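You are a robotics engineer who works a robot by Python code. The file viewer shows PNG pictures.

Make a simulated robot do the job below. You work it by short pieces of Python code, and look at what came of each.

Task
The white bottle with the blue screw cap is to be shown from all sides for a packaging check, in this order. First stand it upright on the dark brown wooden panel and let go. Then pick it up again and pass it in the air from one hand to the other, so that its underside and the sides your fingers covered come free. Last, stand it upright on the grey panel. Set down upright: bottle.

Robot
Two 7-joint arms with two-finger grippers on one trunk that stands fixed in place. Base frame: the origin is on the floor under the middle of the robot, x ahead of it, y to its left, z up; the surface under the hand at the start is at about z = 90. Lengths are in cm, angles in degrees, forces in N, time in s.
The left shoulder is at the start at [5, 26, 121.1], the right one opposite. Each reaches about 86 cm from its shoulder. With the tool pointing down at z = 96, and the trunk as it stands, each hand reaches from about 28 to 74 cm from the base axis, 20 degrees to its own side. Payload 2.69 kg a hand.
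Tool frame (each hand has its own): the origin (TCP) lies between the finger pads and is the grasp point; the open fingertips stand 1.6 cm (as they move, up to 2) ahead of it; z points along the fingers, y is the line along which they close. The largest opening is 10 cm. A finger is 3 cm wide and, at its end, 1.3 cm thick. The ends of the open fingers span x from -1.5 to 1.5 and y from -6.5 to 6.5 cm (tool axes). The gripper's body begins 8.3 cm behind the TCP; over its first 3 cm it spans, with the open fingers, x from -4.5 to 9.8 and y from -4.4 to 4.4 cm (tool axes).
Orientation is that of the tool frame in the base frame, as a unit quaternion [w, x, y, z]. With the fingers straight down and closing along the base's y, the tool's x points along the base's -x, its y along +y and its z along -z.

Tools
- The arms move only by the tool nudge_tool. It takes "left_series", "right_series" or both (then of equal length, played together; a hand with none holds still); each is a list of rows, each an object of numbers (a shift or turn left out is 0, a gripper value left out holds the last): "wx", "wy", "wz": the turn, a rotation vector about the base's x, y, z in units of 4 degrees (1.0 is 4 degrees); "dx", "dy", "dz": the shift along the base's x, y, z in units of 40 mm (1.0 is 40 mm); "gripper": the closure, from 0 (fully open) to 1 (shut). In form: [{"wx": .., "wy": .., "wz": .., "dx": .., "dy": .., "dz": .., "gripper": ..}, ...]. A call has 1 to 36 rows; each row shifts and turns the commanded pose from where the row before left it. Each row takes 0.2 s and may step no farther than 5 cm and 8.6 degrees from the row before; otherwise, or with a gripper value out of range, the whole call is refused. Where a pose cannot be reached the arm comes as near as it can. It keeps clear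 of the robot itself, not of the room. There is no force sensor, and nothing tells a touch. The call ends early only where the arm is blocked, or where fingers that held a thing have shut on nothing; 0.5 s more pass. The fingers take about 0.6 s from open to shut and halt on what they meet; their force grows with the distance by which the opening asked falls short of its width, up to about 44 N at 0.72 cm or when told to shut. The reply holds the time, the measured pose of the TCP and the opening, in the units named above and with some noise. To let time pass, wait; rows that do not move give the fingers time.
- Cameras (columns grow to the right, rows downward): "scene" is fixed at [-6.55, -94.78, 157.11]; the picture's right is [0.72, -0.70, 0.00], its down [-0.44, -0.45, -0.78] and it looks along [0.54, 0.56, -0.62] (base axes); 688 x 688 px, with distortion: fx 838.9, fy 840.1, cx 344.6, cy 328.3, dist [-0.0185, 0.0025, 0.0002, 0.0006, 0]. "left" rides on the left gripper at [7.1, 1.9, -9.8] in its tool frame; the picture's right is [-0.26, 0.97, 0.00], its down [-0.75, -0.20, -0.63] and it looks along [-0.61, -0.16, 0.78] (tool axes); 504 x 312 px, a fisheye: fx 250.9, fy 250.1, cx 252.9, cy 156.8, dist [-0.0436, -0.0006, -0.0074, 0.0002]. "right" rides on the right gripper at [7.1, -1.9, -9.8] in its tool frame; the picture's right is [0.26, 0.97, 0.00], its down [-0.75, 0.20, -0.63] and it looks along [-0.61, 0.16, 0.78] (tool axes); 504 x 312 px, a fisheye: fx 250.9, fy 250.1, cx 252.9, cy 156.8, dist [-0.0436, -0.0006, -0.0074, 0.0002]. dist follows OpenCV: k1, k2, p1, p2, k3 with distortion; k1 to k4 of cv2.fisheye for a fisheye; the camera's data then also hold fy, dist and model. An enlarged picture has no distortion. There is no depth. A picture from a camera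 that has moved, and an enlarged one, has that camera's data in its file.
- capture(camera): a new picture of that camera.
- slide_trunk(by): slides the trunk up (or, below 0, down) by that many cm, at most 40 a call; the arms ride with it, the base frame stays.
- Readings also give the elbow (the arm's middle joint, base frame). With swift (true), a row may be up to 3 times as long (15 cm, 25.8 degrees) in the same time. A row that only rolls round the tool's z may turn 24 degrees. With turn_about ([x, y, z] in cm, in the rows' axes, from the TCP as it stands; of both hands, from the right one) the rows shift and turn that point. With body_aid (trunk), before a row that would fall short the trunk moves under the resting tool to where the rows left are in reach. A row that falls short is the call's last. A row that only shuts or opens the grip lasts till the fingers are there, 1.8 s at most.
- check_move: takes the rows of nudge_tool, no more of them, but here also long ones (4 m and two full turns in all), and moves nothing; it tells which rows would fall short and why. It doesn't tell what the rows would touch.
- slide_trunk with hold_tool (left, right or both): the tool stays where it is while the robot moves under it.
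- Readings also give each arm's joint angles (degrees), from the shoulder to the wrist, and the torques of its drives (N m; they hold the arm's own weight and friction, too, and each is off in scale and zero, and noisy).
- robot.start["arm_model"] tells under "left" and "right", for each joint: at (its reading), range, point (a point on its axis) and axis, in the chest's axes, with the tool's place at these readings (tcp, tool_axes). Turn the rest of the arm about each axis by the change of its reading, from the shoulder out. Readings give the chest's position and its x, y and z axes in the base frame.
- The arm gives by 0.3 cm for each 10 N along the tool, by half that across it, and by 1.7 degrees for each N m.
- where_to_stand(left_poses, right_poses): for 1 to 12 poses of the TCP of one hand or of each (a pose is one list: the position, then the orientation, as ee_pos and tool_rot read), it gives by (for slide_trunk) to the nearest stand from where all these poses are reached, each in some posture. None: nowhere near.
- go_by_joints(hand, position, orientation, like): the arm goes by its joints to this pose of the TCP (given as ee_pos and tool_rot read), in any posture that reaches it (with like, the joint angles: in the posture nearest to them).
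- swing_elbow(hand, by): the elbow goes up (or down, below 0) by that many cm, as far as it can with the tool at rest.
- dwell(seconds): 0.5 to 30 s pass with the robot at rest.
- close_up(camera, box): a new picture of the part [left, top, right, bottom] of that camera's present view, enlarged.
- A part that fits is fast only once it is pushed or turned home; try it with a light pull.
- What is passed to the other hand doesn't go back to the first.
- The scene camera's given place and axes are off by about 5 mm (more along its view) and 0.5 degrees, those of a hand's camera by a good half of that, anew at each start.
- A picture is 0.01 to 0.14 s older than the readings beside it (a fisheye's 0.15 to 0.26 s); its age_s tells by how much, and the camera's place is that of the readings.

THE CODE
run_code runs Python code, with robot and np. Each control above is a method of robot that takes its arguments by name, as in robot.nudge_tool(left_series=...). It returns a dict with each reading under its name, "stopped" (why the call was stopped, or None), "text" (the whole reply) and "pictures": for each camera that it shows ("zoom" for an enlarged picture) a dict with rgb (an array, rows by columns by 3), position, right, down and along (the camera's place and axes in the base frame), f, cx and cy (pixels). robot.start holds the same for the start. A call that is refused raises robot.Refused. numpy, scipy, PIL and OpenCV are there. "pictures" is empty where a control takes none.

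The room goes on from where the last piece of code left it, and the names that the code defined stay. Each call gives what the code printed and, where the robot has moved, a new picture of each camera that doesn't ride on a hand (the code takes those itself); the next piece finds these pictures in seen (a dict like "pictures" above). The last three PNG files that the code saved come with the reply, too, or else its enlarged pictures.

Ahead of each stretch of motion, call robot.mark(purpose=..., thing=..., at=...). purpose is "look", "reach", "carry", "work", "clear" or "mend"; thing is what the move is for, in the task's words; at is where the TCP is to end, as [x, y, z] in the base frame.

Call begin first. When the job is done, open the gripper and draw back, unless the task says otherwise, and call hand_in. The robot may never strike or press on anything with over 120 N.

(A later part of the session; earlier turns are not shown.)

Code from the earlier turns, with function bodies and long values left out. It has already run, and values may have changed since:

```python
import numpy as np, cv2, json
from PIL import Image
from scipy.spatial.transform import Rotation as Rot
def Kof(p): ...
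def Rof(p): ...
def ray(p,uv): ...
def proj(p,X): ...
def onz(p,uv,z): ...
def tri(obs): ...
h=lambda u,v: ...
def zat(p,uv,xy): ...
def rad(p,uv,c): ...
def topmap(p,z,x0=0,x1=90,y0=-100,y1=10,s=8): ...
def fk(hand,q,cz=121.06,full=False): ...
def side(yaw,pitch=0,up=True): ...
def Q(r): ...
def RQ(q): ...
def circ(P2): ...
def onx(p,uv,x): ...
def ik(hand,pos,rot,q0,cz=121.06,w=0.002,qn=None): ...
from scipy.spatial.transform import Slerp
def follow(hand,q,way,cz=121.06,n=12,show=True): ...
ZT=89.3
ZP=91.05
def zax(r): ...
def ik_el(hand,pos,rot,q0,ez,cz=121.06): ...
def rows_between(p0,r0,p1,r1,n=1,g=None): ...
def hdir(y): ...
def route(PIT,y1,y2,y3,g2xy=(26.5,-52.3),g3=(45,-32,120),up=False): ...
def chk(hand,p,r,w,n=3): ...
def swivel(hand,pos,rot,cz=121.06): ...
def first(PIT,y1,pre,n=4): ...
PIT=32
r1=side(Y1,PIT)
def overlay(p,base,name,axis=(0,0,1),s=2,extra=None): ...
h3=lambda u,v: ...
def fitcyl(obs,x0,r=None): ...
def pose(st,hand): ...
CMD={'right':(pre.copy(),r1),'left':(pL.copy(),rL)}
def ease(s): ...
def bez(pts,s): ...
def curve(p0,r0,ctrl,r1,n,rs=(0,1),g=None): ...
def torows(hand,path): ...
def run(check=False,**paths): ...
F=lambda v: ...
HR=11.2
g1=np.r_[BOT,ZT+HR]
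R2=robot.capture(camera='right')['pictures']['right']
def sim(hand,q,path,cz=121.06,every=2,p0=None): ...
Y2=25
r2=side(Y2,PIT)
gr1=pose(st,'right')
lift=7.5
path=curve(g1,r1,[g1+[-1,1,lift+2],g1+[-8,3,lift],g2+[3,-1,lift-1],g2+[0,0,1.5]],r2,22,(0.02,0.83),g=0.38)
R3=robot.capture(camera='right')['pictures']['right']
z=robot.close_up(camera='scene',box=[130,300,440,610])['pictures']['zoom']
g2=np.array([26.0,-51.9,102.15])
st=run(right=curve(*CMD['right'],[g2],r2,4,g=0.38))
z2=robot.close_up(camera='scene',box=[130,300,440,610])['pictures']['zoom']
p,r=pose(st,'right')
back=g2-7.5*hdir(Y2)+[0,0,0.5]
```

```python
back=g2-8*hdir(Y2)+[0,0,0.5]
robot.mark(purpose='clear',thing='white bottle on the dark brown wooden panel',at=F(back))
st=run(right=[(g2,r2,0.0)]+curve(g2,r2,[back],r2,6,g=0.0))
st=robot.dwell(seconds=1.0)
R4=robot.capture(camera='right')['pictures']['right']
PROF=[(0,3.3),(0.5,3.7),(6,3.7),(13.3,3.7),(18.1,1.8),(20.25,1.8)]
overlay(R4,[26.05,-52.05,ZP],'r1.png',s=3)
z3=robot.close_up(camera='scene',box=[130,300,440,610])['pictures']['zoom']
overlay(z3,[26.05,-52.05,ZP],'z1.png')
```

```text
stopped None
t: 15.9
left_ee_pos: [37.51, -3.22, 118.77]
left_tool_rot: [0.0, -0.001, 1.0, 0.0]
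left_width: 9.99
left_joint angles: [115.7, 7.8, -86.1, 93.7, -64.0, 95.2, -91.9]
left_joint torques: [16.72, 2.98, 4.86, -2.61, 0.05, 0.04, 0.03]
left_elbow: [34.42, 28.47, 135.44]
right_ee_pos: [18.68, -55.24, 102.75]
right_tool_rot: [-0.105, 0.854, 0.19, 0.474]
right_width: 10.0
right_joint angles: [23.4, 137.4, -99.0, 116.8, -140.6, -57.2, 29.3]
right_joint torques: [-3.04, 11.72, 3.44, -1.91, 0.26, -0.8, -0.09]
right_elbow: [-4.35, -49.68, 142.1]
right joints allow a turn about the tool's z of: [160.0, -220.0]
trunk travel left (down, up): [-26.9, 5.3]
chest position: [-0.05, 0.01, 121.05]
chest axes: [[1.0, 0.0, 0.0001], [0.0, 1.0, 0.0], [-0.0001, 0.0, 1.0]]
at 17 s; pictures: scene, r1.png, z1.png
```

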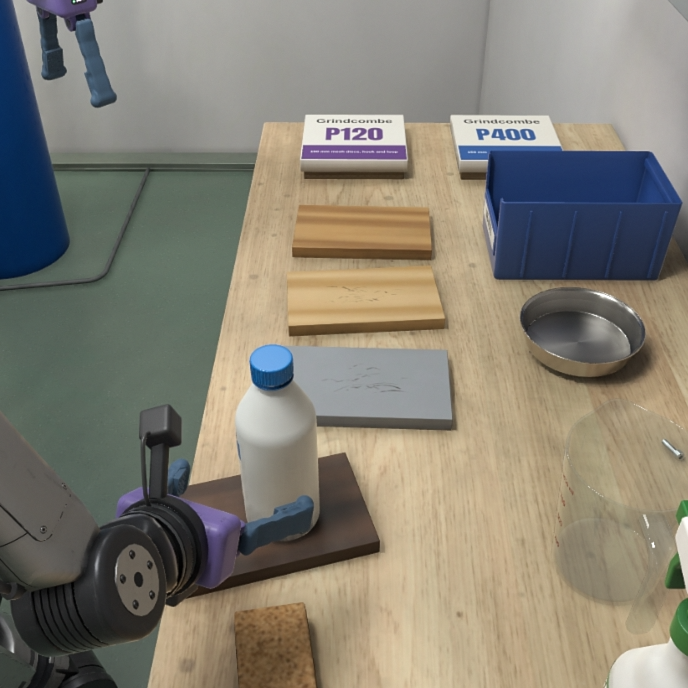

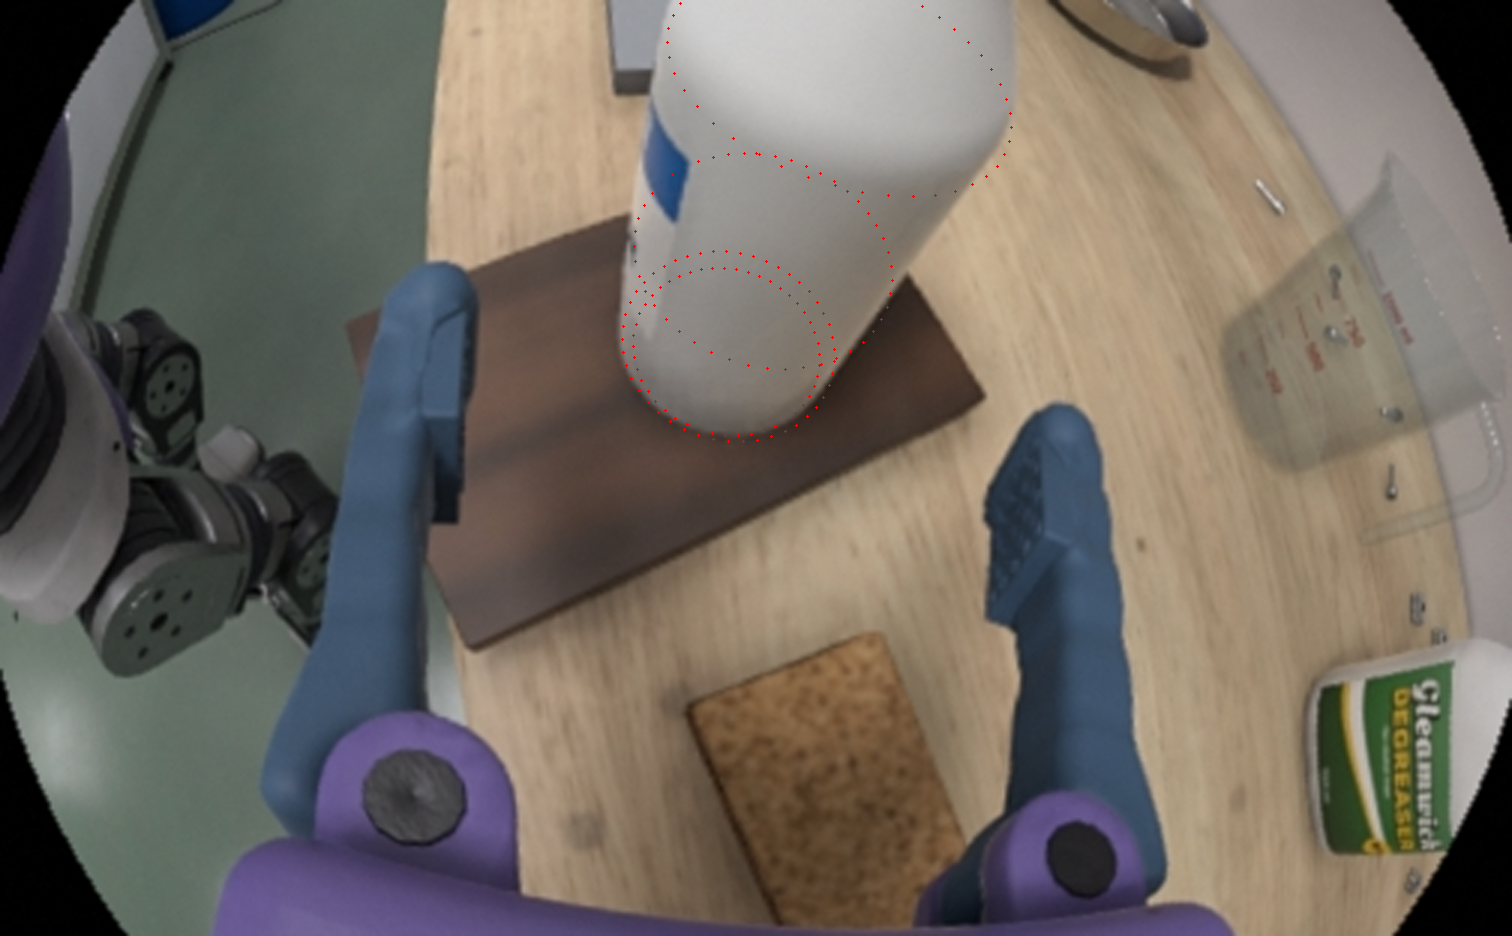

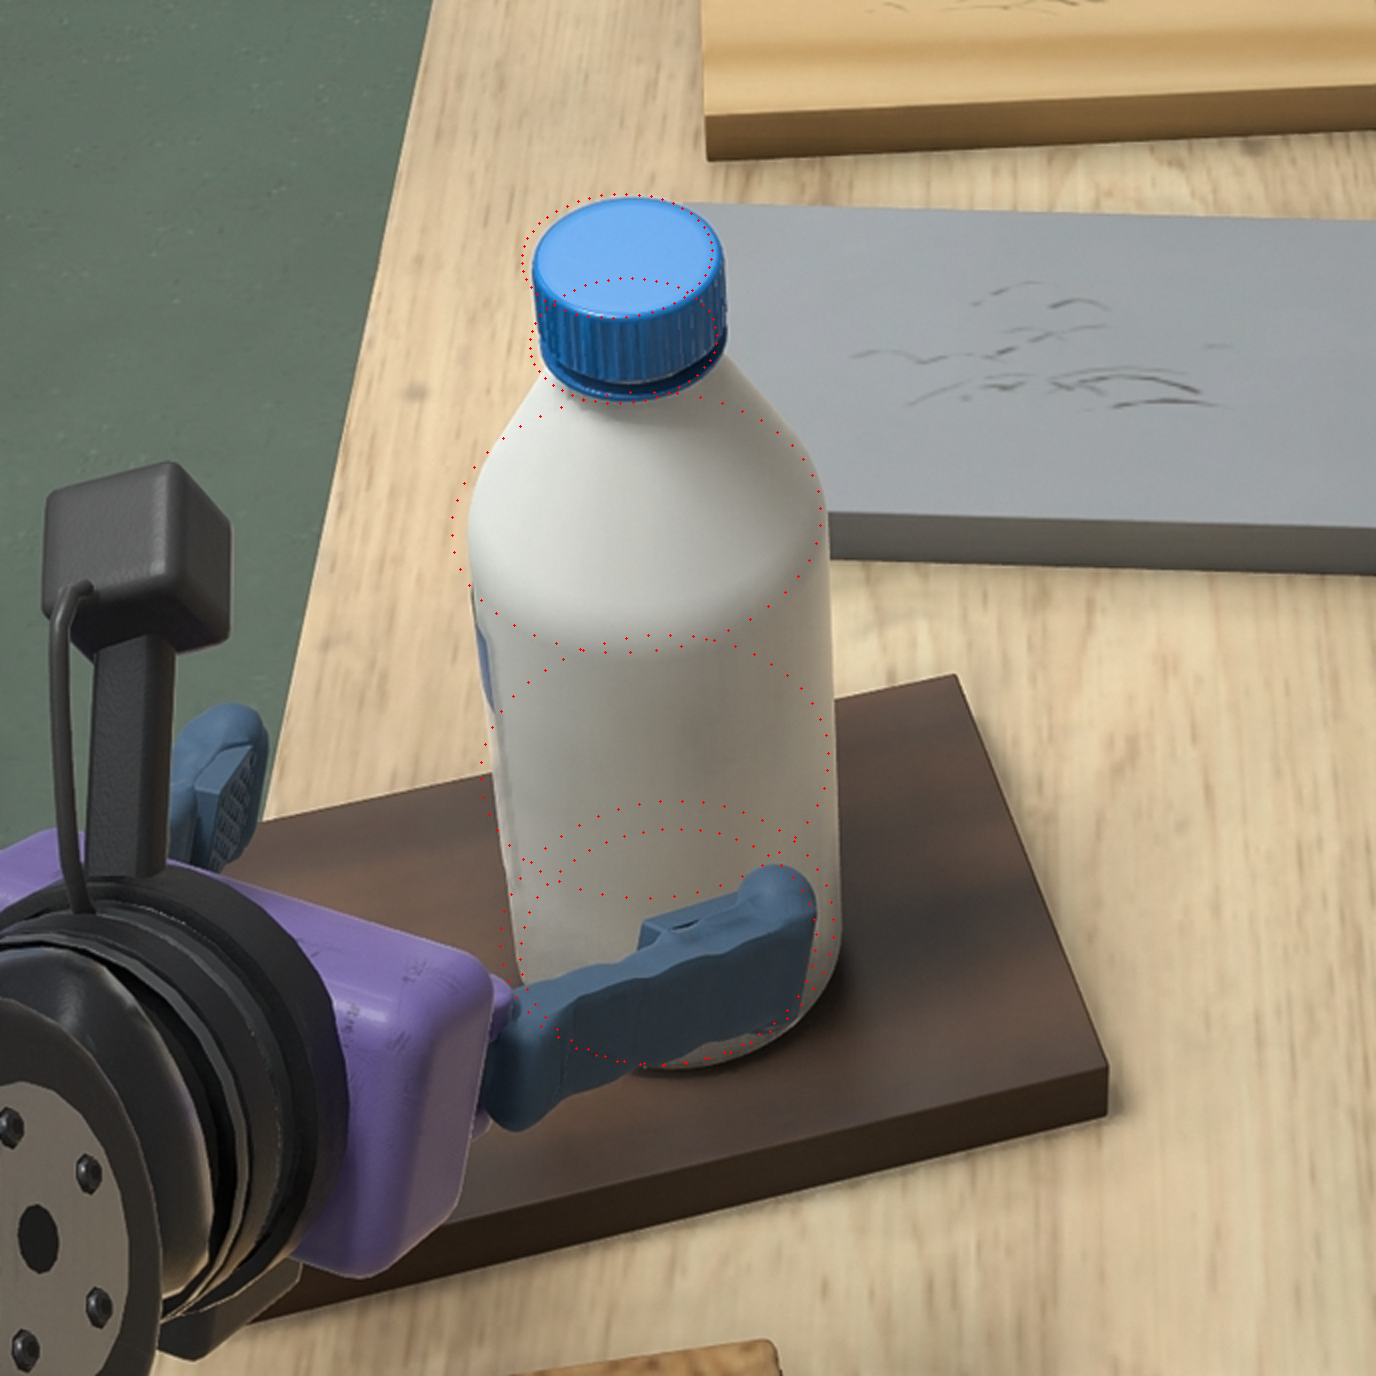

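```python
print(fitcyl([(R4,h3(655,80)),(R4,h3(621,290)),(R4,h3(985,170)),(R4,h3(840,365)),(z3,h(473,600)),(z3,h(512,880)),(z3,h(831,600)),(z3,h(842,900))],[26,-52]))
g2b=np.array([26.2,-51.95,102.7])
qr=st['right_joint angles']; ql=st['left_joint angles']
YL=-80; PL=2; rl=side(YL,PL)
def plan(H,Y3,N=26):
    H=np.array(H,float); r3=side(Y3,PIT); HL=H+[0,0,-5.3]; preL=HL-12*hdir(YL)
    a=curve(*CMD['right'],[g2b],r2,2)
    b=curve(g2b,r2,[g2b+[0,0,8],H-8*hdir(45)+[0,0,-2],H],r3,N)
    bl=curve(*CMD['left'],[preL],rl,N)
    c=[(H,r3,None)]*3; cl=curve(preL,rl,[HL],rl,3)
    park=np.array([31,-46,H[2]+1])
    d=curve(H,r3,[H-10*hdir(Y3),park],side(Y3+5,PIT),5,(.3,1)); dl=[(HL,rl,None)]*5
    e=[d[-1]]*3; el=curve(HL,rl,[[43,-40.3,119.5]],rl,3)
    return a+b+c+d+e,[(CMD['left'][0],CMD['left'][1],None)]*2+bl+cl+dl+el
for H,Y3 in (((45,-32,123),25),((44,-34,123),25),((45,-34,123),20)):
    pr,pl=plan(H,Y3,23); print(H,Y3); sim('right',qr,pr,every=3); run(check=True,right=pr,left=pl)
sim('left',ql,pl,every=3)
```

```text
(array([ 26.54, -51.78,   3.75]), array([ 0.07,  0.18,  0.09,  0.05, -0.06, -0.21, -0.08, -0.03]))
(45, -32, 123) 25
2 [ 26.2 -51.9 102.8] [  22.  135.  -86.  123. -136.  -44.   32.] 0.0 [ -3. -51. 141.]
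5 [ 26.4 -51.7 104.7] [  22.  138.  -84.  124. -136.  -45.   35.] 0.0 [ -3. -50. 143.]
8 [ 27.9 -50.1 108.2] [  20.  144.  -78.  128. -135.  -44.   40.] 0.0 [ -3. -47. 145.]
11 [ 31.2 -46.5 112.8] [  29.  147.  -67.  132. -144.  -34.   59.] 0.0 [ -7. -46. 145.]
14 [ 35.9 -41.5 117.2] [  29.  147.  -50.  136. -148.  -25.   76.] 0.0 [ -7. -45. 145.]
17 [ 40.4 -36.8 120.6] [  22.  147.  -32.  135. -145.  -17.   87.] 0.0 [ -3. -45. 147.]
20 [ 43.5 -33.5 122.4] [  16.  147.  -21.  133. -146.  -13.   96.] 0.0 [ -1. -45. 148.]
23 [ 44.9 -32.1 123. ] [  13.  147.  -16.  131. -148.  -11.  101.] 0.0 [  1. -44. 148.]
26 [ 45. -32. 123.] [  12.  147.  -15.  131. -148.  -11.  101.] 0.0 [  1. -44. 148.]
29 [ 39.1 -35.7 123.1] [  28.  147.  -30.  136. -164.  -19.  109.] 0.07 [ -6. -45. 146.]
32 [ 31. -46. 124.] [  40.  147.  -56.  122. -164.  -49.   90.] 2.27 [-11. -45. 142.]
35 [ 31. -46. 124.] [  40.  147.  -56.  122. -164.  -49.   90.] 2.27 [-11. -45. 142.]
max dq [11.  2. 14.  7. 11. 13. 10.]
right_series 36 max step 5.87 2.04
left_series 36 max step 5.78 8.14
right hand would fall short: row 31, 32, 33, 34, 35, 36 (row 31: joint 2, 5 at its end (1 is at the shoulder); short by 5.8 cm and 2.0 degrees; another posture of the arm reaches the last pose; with body_aid the robot looks for a place from which the rows are in reach)
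(44, -34, 123) 25
2 [ 26.2 -51.9 102.8] [  22.  135.  -86.  123. -136.  -44.   32.] 0.0 [ -3. -51. 141.]
5 [ 26.4 -51.7 104.7] [  21.  138.  -84.  124. -136.  -45.   35.] 0.0 [ -3. -50. 143.]
8 [ 27.8 -50.3 108.2] [  20.  144.  -78.  127. -135.  -45.   40.] 0.0 [ -3. -47. 145.]
11 [ 30.9 -47.2 112.8] [  29.  147.  -68.  131. -145.  -35.   59.] 0.0 [ -7. -46. 145.]
14 [ 35.2 -42.8 117.2] [  30.  147.  -53.  134. -151.  -27.   78.] 0.0 [ -7. -45. 145.]
17 [ 39.5 -38.5 120.6] [  24.  147.  -36.  134. -149.  -20.   89.] 0.0 [ -5. -45. 146.]
20 [ 42.5 -35.5 122.4] [  18.  147.  -25.  132. -149.  -16.   96.] 0.0 [ -2. -45. 147.]
23 [ 43.9 -34.1 123. ] [  16.  147.  -21.  131. -149.  -14.   99.] 0.0 [ -1. -45. 148.]
26 [ 44. -34. 123.] [  15.  147.  -20.  131. -150.  -14.  100.] 0.0 [ -0. -45. 148.]
29 [ 38.3 -37.4 123.1] [  31.  147.  -35.  135. -164.  -22.  106.] 0.23 [ -7. -45. 145.]
32 [ 31. -46. 124.] [  40.  147.  -56.  122. -164.  -49.   90.] 2.27 [-11. -45. 142.]
35 [ 31. -46. 124.] [  40.  147.  -56.  122. -164.  -49.   90.] 2.27 [-11. -45. 142.]
max dq [11.  2. 12.  6. 10. 11. 10.]
right_series 36 max step 5.25 2.04
left_series 36 max step 5.78 8.14
right hand would fall short: row 30, 31, 32, 33, 34, 35, 36 (row 30: joint 2, 5 at its end (1 is at the shoulder); short by 1.1 cm and 0.0 degrees; another posture of the arm reaches the last pose; with body_aid the robot looks for a place from which the rows are in reach)
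(45, -34, 123) 20
2 [ 26.2 -51.9 102.8] [  22.  135.  -86.  123. -136.  -44.   32.] 0.0 [ -3. -51. 141.]
5 [ 26.4 -51.7 104.7] [  22.  138.  -84.  124. -135.  -44.   35.] 0.0 [ -3. -49. 143.]
8 [ 27.9 -50.3 108.2] [  20.  144.  -78.  128. -134.  -43.   40.] 0.0 [ -3. -47. 145.]
11 [ 31.2 -47.2 112.8] [  29.  147.  -68.  132. -144.  -33.   59.] 0.0 [ -7. -46. 145.]
14 [ 35.9 -42.8 117.2] [  30.  147.  -51.  135. -148.  -23.   78.] 0.0 [ -7. -45. 145.]
17 [ 40.4 -38.5 120.6] [  23.  147.  -34.  135. -147.  -15.   90.] 0.0 [ -4. -45. 147.]
20 [ 43.5 -35.5 122.4] [  17.  147.  -22.  133. -151.  -10.  102.] 0.0 [ -1. -45. 148.]
23 [ 44.9 -34.1 123. ] [  14.  147.  -17.  132. -155.   -8.  110.] 0.0 [  0. -44. 148.]
26 [ 45. -34. 123.] [  14.  147.  -17.  132. -156.   -8.  111.] 0.0 [  0. -44. 148.]
29 [ 39.  -37.  123.1] [  30.  147.  -32.  137. -164.  -15.  110.] 0.55 [ -7. -45. 145.]
32 [ 31. -46. 124.] [  43.  147.  -57.  124. -164.  -44.   92.] 2.91 [-12. -45. 141.]
35 [ 31. -46. 124.] [  43.  147.  -57.  124. -164.  -44.   92.] 2.91 [-12. -45. 141.]
max dq [11.  2. 14.  7.  6. 12. 10.]
right_series 36 max step 5.47 2.04
left_series 36 max step 5.78 8.14
right hand would fall short: row 30, 31, 32, 33, 34, 35, 36 (row 30: joint 2, 5 at its end (1 is at the shoulder); short by 2.3 cm and 1.0 degrees; another posture of the arm reaches the last pose; with body_aid the robot looks for a place from which the rows are in reach)
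2 [ 37.5  -3.5 118.7] [116.   8. -86.  93. -64.  95. -91.] 0.0 [ 35.  28. 135.]
5 [ 37.9  -4.9 118.7] [113.   8. -85.  91. -62.  91. -88.] 0.0 [ 35.  29. 134.]
8 [ 38.7  -7.6 118.5] [108.  10. -83.  89. -58.  83. -81.] 0.0 [ 36.  30. 132.]
11 [ 39.7 -11.  118.3] [101.  13. -81.  90. -56.  69. -70.] 0.0 [ 37.  31. 128.]
14 [ 40.7 -14.6 118.1] [ 94.  15. -81.  94. -57.  49. -58.] 0.0 [ 37.  33. 124.]
17 [ 41.7 -18.  117.9] [ 90.  15. -85.  98. -62.  26. -43.] 0.0 [ 37.  33. 121.]
20 [ 42.5 -20.7 117.8] [  99.   12. -101.  101.  -61.   -3.  -28.] 0.0 [ 37.  31. 126.]
23 [ 42.9 -22.1 117.7] [ 104.    8. -108.  101.  -49.  -18.  -29.] 0.0 [ 37.  29. 128.]
26 [ 44.5 -30.9 117.7] [ 100.   -7. -105.   83.  -50.  -14.  -27.] 0.0 [ 37.  20. 126.]
29 [ 45.  -34.  117.7] [  97.  -12. -103.   75.  -53.  -11.  -26.] 0.0 [ 37.  17. 125.]
32 [ 45.  -34.  117.7] [  97.  -12. -103.   75.  -53.  -11.  -26.] 0.0 [ 37.  17. 125.]
35 [ 43.  -40.3 119.5] [  97.  -23. -100.   63.  -42.   -8.  -36.] 0.01 [ 34.  11. 124.]
max dq [ 5.  9.  7. 12.  8. 10. 11.]
at 17 s; pictures: scene
```

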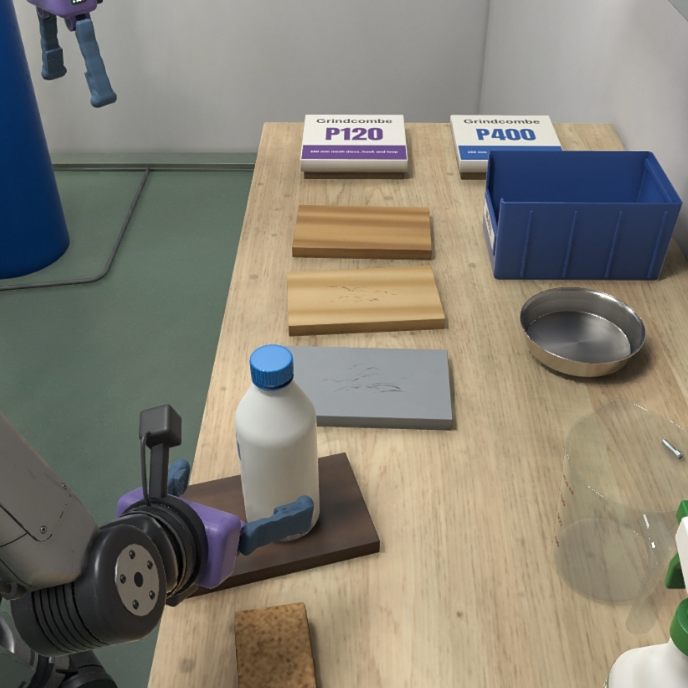

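```python
def plan(H,Y3,P2,N=23,park=(30,-47)):
    H=np.array(H,float); r2b=side(Y2,P2); r3=side(Y3,P2); HL=H+[0,0,-5.3]; preL=HL-12*hdir(YL)
    a=curve(*CMD['right'],[g2b],r2b,2)
    b=curve(g2b,r2b,[g2b+[0,0,8],H-8*hdir(60)+[0,0,-2],H],r3,N)
    bl=curve(*CMD['left'],[preL],rl,N)
    c=[(H,r3,None)]*3; cl=curve(preL,rl,[HL],rl,3)
    park=np.r_[park,H[2]+1]
    d=curve(H,r3,[H-12*hdir(Y3),park],side(Y3,P2),5,(.3,1)); dl=[(HL,rl,None)]*5
    e=[d[-1]]*3; el=curve(HL,rl,[[43,-40.3,119]],rl,3)
    return a+b+c+d+e,[(CMD['left'][0],CMD['left'][1],None)]*2+bl+cl+dl+el
for P2 in (8,15):
  for H,Y3 in (((46,-33,121),25),((46,-33,121),32),((46,-33,119),32),((48,-33,120),25)):
    pr,pl=plan(H,Y3,P2); print('\n',P2,H,Y3); sim('right',qr,pr,every=0); run(check=True,right=pr,left=pl)
    q=sim('right',qr,pr[:26],every=13); sim('right',q,pr[28:33],every=1,p0=pr[26][:2])
```

```text
8 (46, -33, 121) 25
max dq [15. 13. 13.  5. 33. 16. 32.]
right_series 36 max step 6.3 12.0
left_series 36 max step 5.78 8.14
every row is in reach
12 [ 33.7 -45.8 113.4] [  37.  134.  -79.  131. -122.  -44.   29.] 0.0 [ -8. -51. 138.]
25 [ 46. -33. 121.] [ 18. 121. -28. 137. -56. -18. -15.] 0.0 [  2. -55. 137.]
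max dq [ 9.  7.  9.  2. 15.  7. 12.]
0 [ 43.8 -34.1 121. ] [ 30. 122. -39. 139. -65. -15.  -9.] 0.0 [ -2. -55. 136.]
1 [ 39.1 -37.  121.1] [ 35. 135. -52. 141. -97. -25.  23.] 0.0 [ -7. -50. 140.]
2 [ 34.3 -41.2 121.4] [  34.  147.  -64.  139. -114.  -41.   37.] 0.0 [ -9. -45. 144.]
3 [ 31.1 -45.2 121.8] [  49.  147.  -73.  134. -138.  -41.   56.] 0.0 [-15. -46. 139.]
4 [ 30. -47. 122.] [  54.  147.  -75.  131. -146.  -42.   64.] 0.0 [-16. -46. 137.]
max dq [15. 13. 13.  5. 33. 16. 32.]

 8 (46, -33, 121) 32
max dq [ 7. 14. 11.  4.  8. 16.  7.]
right_series 36 max step 6.3 12.0
left_series 36 max step 5.78 8.14
every row is in reach
12 [ 33.7 -45.8 113.4] [  35.  133.  -77.  129. -126.  -47.   32.] 0.0 [ -7. -51. 139.]
25 [ 46. -33. 121.] [  35.  110.  -39.  133. -112.   -5.   32.] 0.0 [  0. -57. 130.]
max dq [7. 7. 5. 2. 6. 5. 6.]
0 [ 43.9 -34.3 121. ] [  35.  118.  -43.  134. -113.  -13.   35.] 0.0 [ -2. -56. 134.]
1 [ 39.4 -37.6 121.1] [  36.  132.  -53.  135. -120.  -29.   42.] 0.0 [ -6. -52. 139.]
2 [ 34.6 -41.8 121.4] [  36.  142.  -63.  133. -128.  -44.   48.] 0.0 [ -9. -48. 142.]
3 [ 31.3 -45.4 121.8] [  37.  147.  -71.  129. -133.  -55.   51.] 0.0 [-10. -46. 143.]
4 [ 30. -47. 122.] [  39.  147.  -73.  126. -137.  -57.   54.] 0.0 [-11. -46. 142.]
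max dq [ 3. 14. 11.  4.  8. 16.  7.]

 8 (46, -33, 119) 32
max dq [ 7. 14. 10.  4.  8. 16.  8.]
right_series 36 max step 6.3 12.0
left_series 36 max step 5.78 8.14
every row is in reach
12 [ 33.7 -45.8 112.5] [  36.  132.  -79.  128. -126.  -47.   31.] 0.0 [ -7. -52. 138.]
25 [ 46. -33. 119.] [  43.  106.  -48.  133. -110.   -3.   26.] 0.0 [  1. -58. 128.]
max dq [7. 7. 5. 2. 6. 5. 6.]
0 [ 43.9 -34.3 119. ] [  39.  114.  -49.  134. -113.  -11.   31.] 0.0 [ -2. -57. 131.]
1 [ 39.4 -37.6 119.1] [  37.  129.  -57.  136. -120.  -28.   38.] 0.0 [ -6. -53. 137.]
2 [ 34.6 -41.8 119.4] [  37.  139.  -66.  134. -128.  -43.   44.] 0.0 [ -9. -49. 141.]
3 [ 31.3 -45.4 119.8] [  37.  144.  -73.  129. -133.  -54.   47.] 0.0 [-10. -47. 142.]
4 [ 30. -47. 120.] [  37.  145.  -75.  127. -135.  -58.   49.] 0.0 [-10. -46. 142.]
max dq [ 4. 14. 10.  4.  8. 16.  8.]

 8 (48, -33, 120) 25
max dq [12. 15. 17.  4. 34. 18. 33.]
right_series 36 max step 6.76 12.0
left_series 36 max step 5.78 8.14
every row is in reach
12 [ 34.6 -45.8 113. ] [  37.  132.  -78.  130. -122.  -42.   28.] 0.0 [ -7. -52. 138.]
25 [ 48. -33. 120.] [ 12. 118. -23. 134. -52. -18. -22.] 0.0 [  4. -56. 136.]
max dq [11.  7. 11.  2. 20.  7. 18.]
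0 [ 45.8 -34.1 120. ] [ 24. 118. -34. 136. -59. -16. -16.] 0.0 [  1. -56. 135.]
1 [ 40.8 -37.  120.1] [ 35. 129. -51. 139. -93. -21.  17.] 0.0 [ -5. -53. 138.]
2 [ 35.5 -41.2 120.4] [  33.  144.  -63.  139. -112.  -40.   34.] 0.0 [ -8. -47. 143.]
3 [ 31.5 -45.2 120.8] [  42.  147.  -73.  134. -130.  -44.   47.] 0.0 [-12. -46. 141.]
4 [ 30. -47. 121.] [  50.  147.  -77.  131. -141.  -44.   57.] 0.0 [-15. -46. 138.]
max dq [12. 15. 17.  4. 34. 18. 33.]

 15 (46, -33, 121) 25
max dq [30. 10. 25.  5. 43. 15. 47.]
right_series 36 max step 6.3 8.5
left_series 36 max step 5.78 8.14
every row is in reach
12 [ 33.7 -45.8 113.4] [  32.  138.  -73.  132. -124.  -41.   35.] 0.0 [ -7. -50. 141.]
25 [ 46. -33. 121.] [  48.  105.  -41.  136. -115.   17.   39.] 0.0 [  1. -58. 127.]
max dq [6. 6. 5. 2. 5. 9. 4.]
0 [ 43.8 -34.1 121. ] [  47.  113.  -44.  138. -111.    9.   36.] 0.0 [ -3. -57. 130.]
1 [ 39.1 -37.  121.1] [ 77. 120. -68. 140. -68.  17. -10.] 0.0 [ -9. -56. 125.]
2 [ 34.3 -41.2 121.4] [ 96. 130. -80. 139. -51.  32. -30.] 0.0 [-15. -52. 119.]
3 [ 31.1 -45.2 121.8] [103. 136. -81. 133. -44.  43. -39.] 0.0 [-17. -50. 116.]
4 [ 30. -47. 122.] [104. 137. -81. 131. -42.  48. -42.] 0.0 [-17. -50. 116.]
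max dq [30. 10. 25.  5. 43. 15. 47.]

 15 (46, -33, 121) 32
max dq [11. 11. 14.  4. 16. 14. 12.]
right_series 36 max step 6.3 8.5
left_series 36 max step 5.78 8.14
every row is in reach
12 [ 33.7 -45.8 113.4] [  30.  137.  -72.  129. -128.  -44.   37.] 0.0 [ -6. -50. 141.]
25 [ 46. -33. 121.] [  19.  122.  -26.  132. -114.  -10.   43.] 0.0 [  1. -54. 138.]
max dq [5. 6. 6. 2. 5. 4. 4.]
0 [ 43.9 -34.3 121. ] [  23.  128.  -33.  133. -115.  -16.   45.] 0.0 [ -1. -53. 140.]
1 [ 39.4 -37.6 121.1] [  27.  139.  -46.  135. -122.  -30.   49.] 0.0 [ -5. -49. 143.]
2 [ 34.6 -41.8 121.4] [  31.  147.  -59.  133. -131.  -44.   54.] 0.0 [ -8. -45. 144.]
3 [ 31.3 -45.4 121.8] [  42.  147.  -67.  128. -146.  -48.   65.] 0.0 [-12. -46. 141.]
4 [ 30. -47. 122.] [  46.  147.  -69.  126. -152.  -50.   69.] 0.0 [-14. -46. 140.]
max dq [11. 11. 14.  4. 16. 14. 12.]

 15 (46, -33, 119) 32
max dq [ 5. 12. 13.  4. 10. 15.  6.]
right_series 36 max step 6.3 8.5
left_series 36 max step 5.78 8.14
every row is in reach
12 [ 33.7 -45.8 112.5] [  30.  136.  -73.  129. -128.  -43.   36.] 0.0 [ -6. -50. 141.]
25 [ 46. -33. 119.] [  22.  116.  -29.  132. -116.   -6.   40.] 0.0 [  2. -56. 135.]
max dq [5. 6. 5. 2. 5. 4. 4.]
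0 [ 43.9 -34.3 119. ] [  25.  123.  -36.  134. -116.  -13.   41.] 0.0 [ -1. -54. 137.]
1 [ 39.4 -37.6 119.1] [  29.  135.  -49.  135. -122.  -28.   45.] 0.0 [ -5. -50. 141.]
2 [ 34.6 -41.8 119.4] [  31.  144.  -61.  133. -130.  -43.   49.] 0.0 [ -7. -47. 144.]
3 [ 31.3 -45.4 119.8] [  36.  147.  -69.  129. -139.  -50.   55.] 0.0 [-10. -46. 143.]
4 [ 30. -47. 120.] [  39.  147.  -72.  127. -144.  -52.   59.] 0.0 [-11. -46. 142.]
max dq [ 5. 12. 13.  4. 10. 15.  6.]

 15 (48, -33, 120) 25
max dq [26. 12. 24.  4. 41. 15. 44.]
right_series 36 max step 6.76 8.5
left_series 36 max step 5.78 8.14
every row is in reach
12 [ 34.6 -45.8 113. ] [  32.  136.  -72.  131. -124.  -39.   34.] 0.0 [ -6. -50. 140.]
25 [ 48. -33. 120.] [  46.   99.  -41.  133. -117.   19.   38.] 0.0 [  3. -59. 125.]
max dq [5. 6. 6. 2. 5. 8. 4.]
0 [ 45.8 -34.1 120. ] [  47.  107.  -44.  135. -115.   12.   38.] 0.0 [ -0. -58. 128.]
1 [ 40.8 -37.  120.1] [ 73. 117. -68. 139. -74.  14.  -6.] 0.01 [ -7. -56. 126.]
2 [ 35.5 -41.2 120.4] [ 95. 128. -82. 138. -53.  29. -31.] 0.0 [-14. -53. 120.]
3 [ 31.5 -45.2 120.8] [103. 136. -84. 134. -45.  42. -40.] 0.0 [-17. -50. 116.]
4 [ 30. -47. 121.] [105. 138. -83. 131. -43.  47. -43.] 0.0 [-17. -50. 115.]
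max dq [26. 12. 24.  4. 41. 15. 44.]
at 17 s; pictures: scene
```

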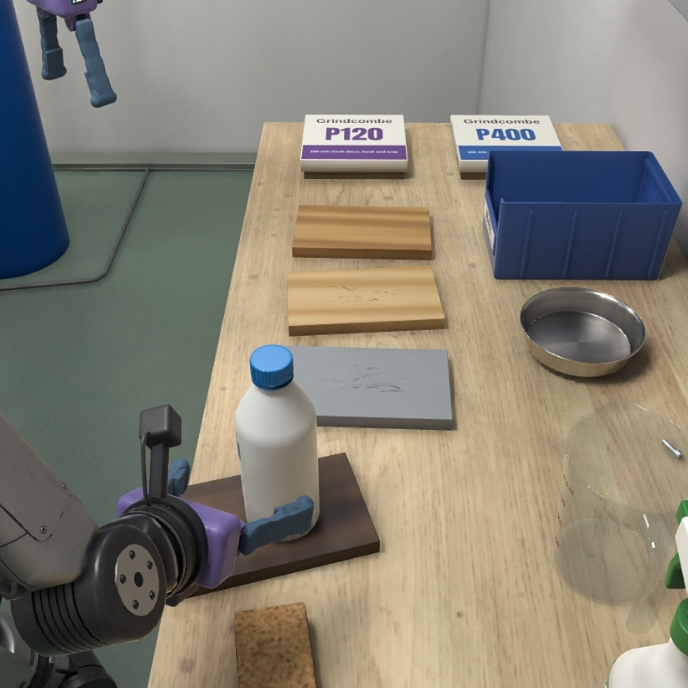

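```python
P2=11; Y3=31; g2b=np.array([26.25,-51.95,102.6]); H=np.array([45,-34,122.0]); r2b=side(Y2,P2); r3=side(Y3,P2)
pr,pl=plan(H,Y3,P2,park=(31,-46)); sim('right',qr,pr,every=4)
assert 'every row' in run(check=True,right=pr,left=pl)
robot.mark(purpose='reach',thing='white bottle on the dark brown wooden panel',at=F(g2b))
st=run(right=curve(*CMD['right'],[g2b],r2b,7,(0,.85),g=0.0)+[(g2b,r2b,0.18),(g2b,r2b,0.38)])
R5=robot.capture(camera='right')['pictures']['right']; overlay(R5,[26.3,-51.93,ZP],'r1.png',s=2)
z4=robot.close_up(camera='scene',box=[130,300,440,610])['pictures']['zoom']; overlay(z4,[26.15,-52.25,ZP],'z1.png')
```

```text
3 [ 26.3 -51.9 103.1] [  36.  126. -101.  117. -131.  -60.   22.] 0.0 [ -6. -54. 135.]
7 [ 27.4 -51.1 106.7] [  34.  131.  -94.  121. -132.  -58.   26.] 0.0 [ -6. -52. 137.]
11 [ 31.8 -47.6 112.4] [  33.  136.  -80.  127. -129.  -50.   33.] 0.0 [ -7. -50. 140.]
15 [ 38.2 -41.9 117.7] [  32.  134.  -60.  132. -121.  -35.   39.] 0.0 [ -6. -51. 140.]
19 [ 43.1 -36.7 121. ] [  29.  127.  -42.  133. -114.  -20.   40.] 0.0 [ -3. -53. 138.]
23 [ 44.9 -34.1 122. ] [  27.  121.  -34.  133. -111.  -11.   39.] 0.0 [ -1. -55. 136.]
27 [ 45. -34. 122.] [  27.  121.  -33.  133. -111.  -11.   38.] 0.0 [ -1. -55. 136.]
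31 [ 31.8 -44.8 122.8] [  42.  147.  -67.  130. -140.  -48.   60.] 0.0 [-12. -46. 141.]
35 [ 31. -46. 123.] [  44.  147.  -69.  128. -144.  -49.   64.] 0.0 [-13. -46. 141.]
max dq [ 8. 11. 11.  4. 12. 14.  9.]
right_series 36 max step 5.47 10.5
left_series 36 max step 5.78 8.14
every row is in reach
stopped None
t: 20.0
left_ee_pos: [37.52, -3.22, 118.77]
left_tool_rot: [0.0, -0.001, 1.0, 0.0]
left_width: 9.99
left_joint angles: [115.5, 7.8, -86.2, 93.9, -64.2, 95.1, -91.8]
left_joint torques: [16.72, 2.87, 4.9, -2.37, 0.07, 0.05, -0.02]
left_elbow: [34.59, 28.57, 135.89]
right_ee_pos: [26.18, -51.77, 102.72]
right_tool_rot: [-0.14, 0.754, 0.167, 0.62]
right_width: 7.36
right_joint angles: [37.3, 125.2, -101.9, 116.7, -131.7, -59.5, 21.5]
right_joint torques: [-2.3, 10.14, 3.48, -0.25, 0.1, -0.96, -0.11]
right_elbow: [-5.78, -54.31, 134.7]
right joints allow a turn about the tool's z of: [160.0, -220.0]
trunk travel left (down, up): [-26.9, 5.3]
chest position: [0.02, 0.01, 121.29]
chest axes: [[1.0, 0.0, 0.0], [0.0, 1.0, 0.0], [0.0, 0.0, 1.0]]
at 20 s; pictures: scene, r1.png, z1.png
```

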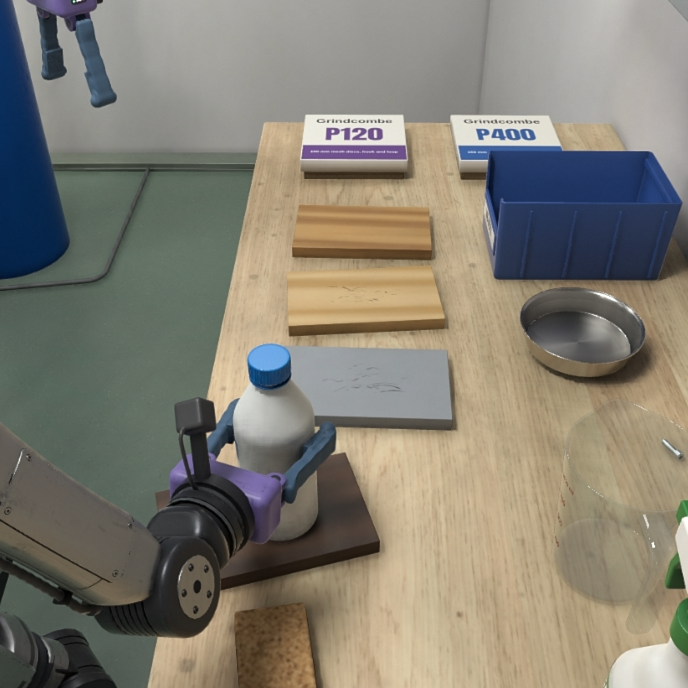

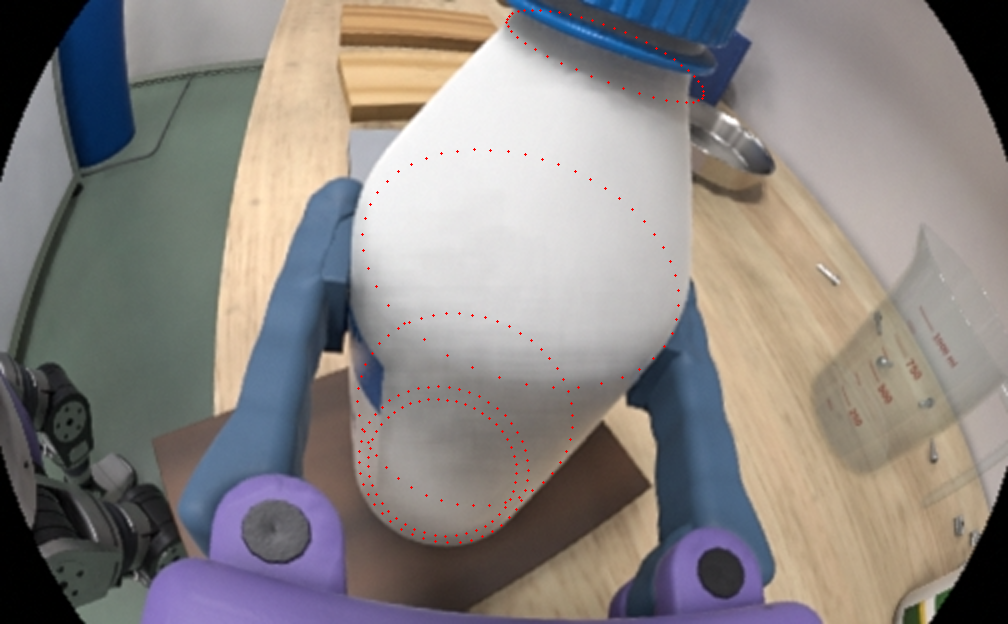

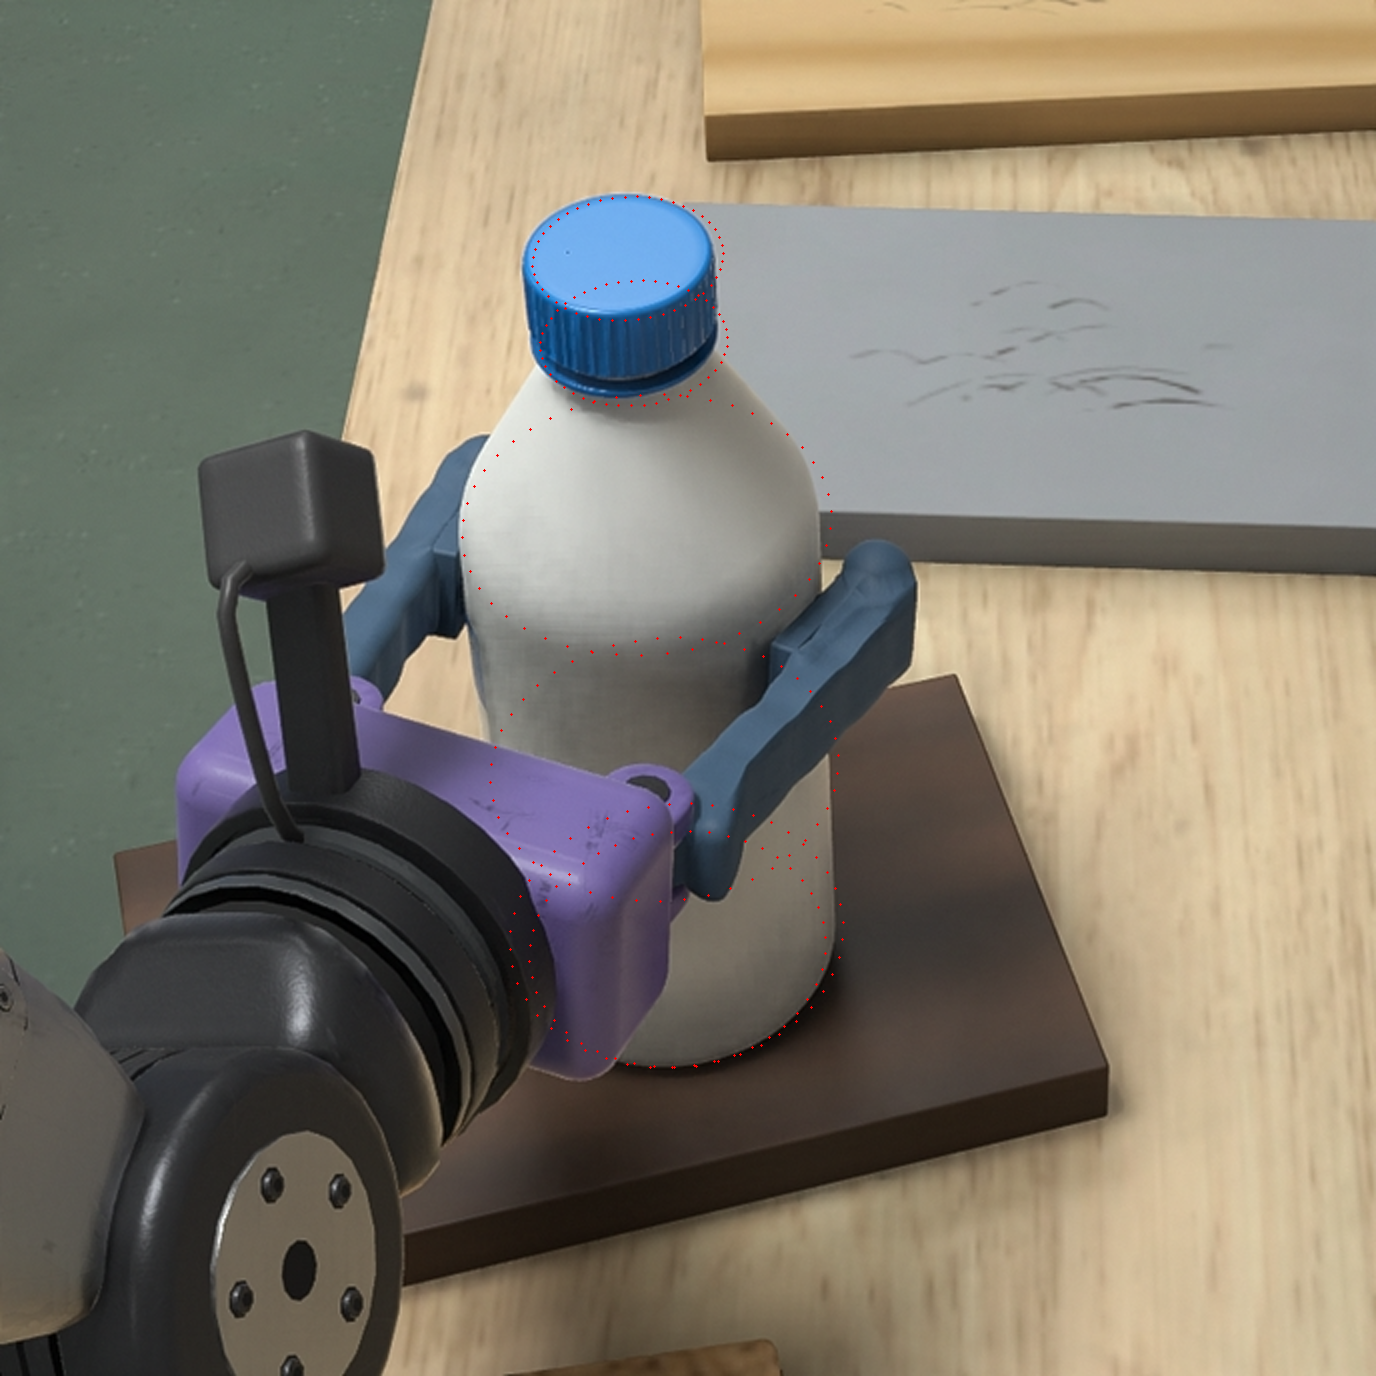

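```python
gr2=pose(st,'right')
YL=-76; PL=2; rl=side(YL,PL); HL=H+[0,0,-5.2]; preL=HL-11*hdir(YL)
N=24
pr=curve(g2b,r2b,[g2b+[0,0,8],H-8*hdir(60)+[0,0,-2],H],r3,N,g=0.38)
pl=curve(*CMD['left'],[preL],rl,N,g=0.0)
qq=sim('left',st['left_joint angles'],pl+curve(preL,rl,[HL],rl,7)+curve(HL,rl,[[43,-40.3,119]],side(-80,PL),7),every=3)
assert 'every row' in run(check=True,right=pr,left=pl)
robot.mark(purpose='carry',thing='white bottle, to pass it in the air to the left hand',at=F(H))
st=run(right=pr,left=pl)
p,r=pose(st,'right')
dR=r*gr2[1].inv(); ax=dR.apply([0,0,1]); base=p+dR.apply(np.array([26.22,-51.8,91.1])-gr2[0]); print(base,ax)
L1=robot.capture(camera='left')['pictures']['left']; overlay(L1,base,'l1.png',ax,s=3)
R6=robot.capture(camera='right')['pictures']['right']
Image.fromarray(cv2.resize(np.vstack([R5['rgb'],R6['rgb']]),None,fx=2,fy=2,interpolation=cv2.INTER_CUBIC)).save('r1.png')
```

```text
2 [ 37.7  -4.2 118.7] [114.   8. -86.  92. -63.  93. -89.] 0.0 [ 35.  29. 135.]
5 [ 38.2  -6.5 118.4] [110.   9. -84.  90. -60.  86. -83.] 0.0 [ 36.  29. 133.]
8 [ 39.   -9.7 118.1] [105.  11. -82.  90. -58.  74. -74.] 0.0 [ 37.  31. 130.]
11 [ 39.9 -13.4 117.8] [ 98.  14. -82.  93. -59.  57. -62.] 0.0 [ 37.  32. 126.]
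14 [ 40.8 -17.  117.4] [ 93.  15. -84.  98. -64.  34. -46.] 0.0 [ 37.  33. 123.]
17 [ 41.6 -20.2 117.1] [ 102.   12. -102.  102.  -69.    1.  -22.] 0.0 [ 37.  31. 128.]
20 [ 42.1 -22.5 116.9] [ 112.    4. -116.  102.  -47.  -24.  -26.] 0.0 [ 36.  26. 132.]
23 [ 42.3 -23.3 116.8] [ 111.    1. -117.  102.  -41.  -30.  -27.] 0.0 [ 36.  25. 132.]
26 [ 43.4 -27.5 116.8] [ 110.   -5. -115.   93.  -41.  -28.  -26.] 0.0 [ 36.  21. 131.]
29 [ 44.9 -33.4 116.8] [ 106.  -14. -113.   79.  -43.  -22.  -23.] 0.0 [ 36.  16. 129.]
32 [ 44.6 -35.2 117.2] [ 105.  -17. -112.   74.  -44.  -20.  -22.] 0.0 [ 35.  15. 128.]
35 [ 43.4 -39.1 118.6] [ 102.  -22. -107.   66.  -50.  -13.  -20.] 0.0 [ 34.  12. 127.]
37 [ 43.  -40.3 119. ] [  96.  -23. -100.   63.  -42.   -8.  -37.] 0.0 [ 34.  11. 124.]
max dq [ 8.  4. 10.  5. 10. 14. 13.]
right_series 24 max step 2.48 0.37
left_series 24 max step 1.29 7.94
every row is in reach
stopped None
t: 25.2
left_ee_pos: [42.55, -23.1, 116.87]
left_tool_rot: [0.428, 0.568, -0.443, 0.545]
left_width: 9.99
left_joint angles: [114.6, -0.2, -120.0, 102.3, -43.0, -32.7, -21.2]
left_joint torques: [17.35, 4.18, 5.05, -2.66, -0.17, -1.29, 0.02]
left_elbow: [35.54, 24.31, 134.06]
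right_ee_pos: [44.84, -34.13, 122.12]
right_tool_rot: [-0.169, 0.742, 0.207, 0.615]
right_width: 7.33
right_joint angles: [28.2, 120.6, -34.0, 133.0, -112.0, -11.0, 38.8]
right_joint torques: [4.32, 9.19, 7.7, -2.72, 0.16, -1.32, -0.08]
right_elbow: [-0.99, -55.11, 135.89]
left joints allow a turn about the tool's z of: [90.0, -300.0]
right joints allow a turn about the tool's z of: [140.0, -260.0]
trunk travel left (down, up): [-26.9, 5.3]
chest position: [0.06, 0.01, 121.12]
chest axes: [[1.0, 0.0, -0.0004], [0.0, 1.0, 0.0001], [0.0004, -0.0001, 1.0]]
[ 44.99 -34.2  110.5 ] [-0.01  0.    1.  ]
at 25 s; pictures: scene, l1.png, r1.png
```

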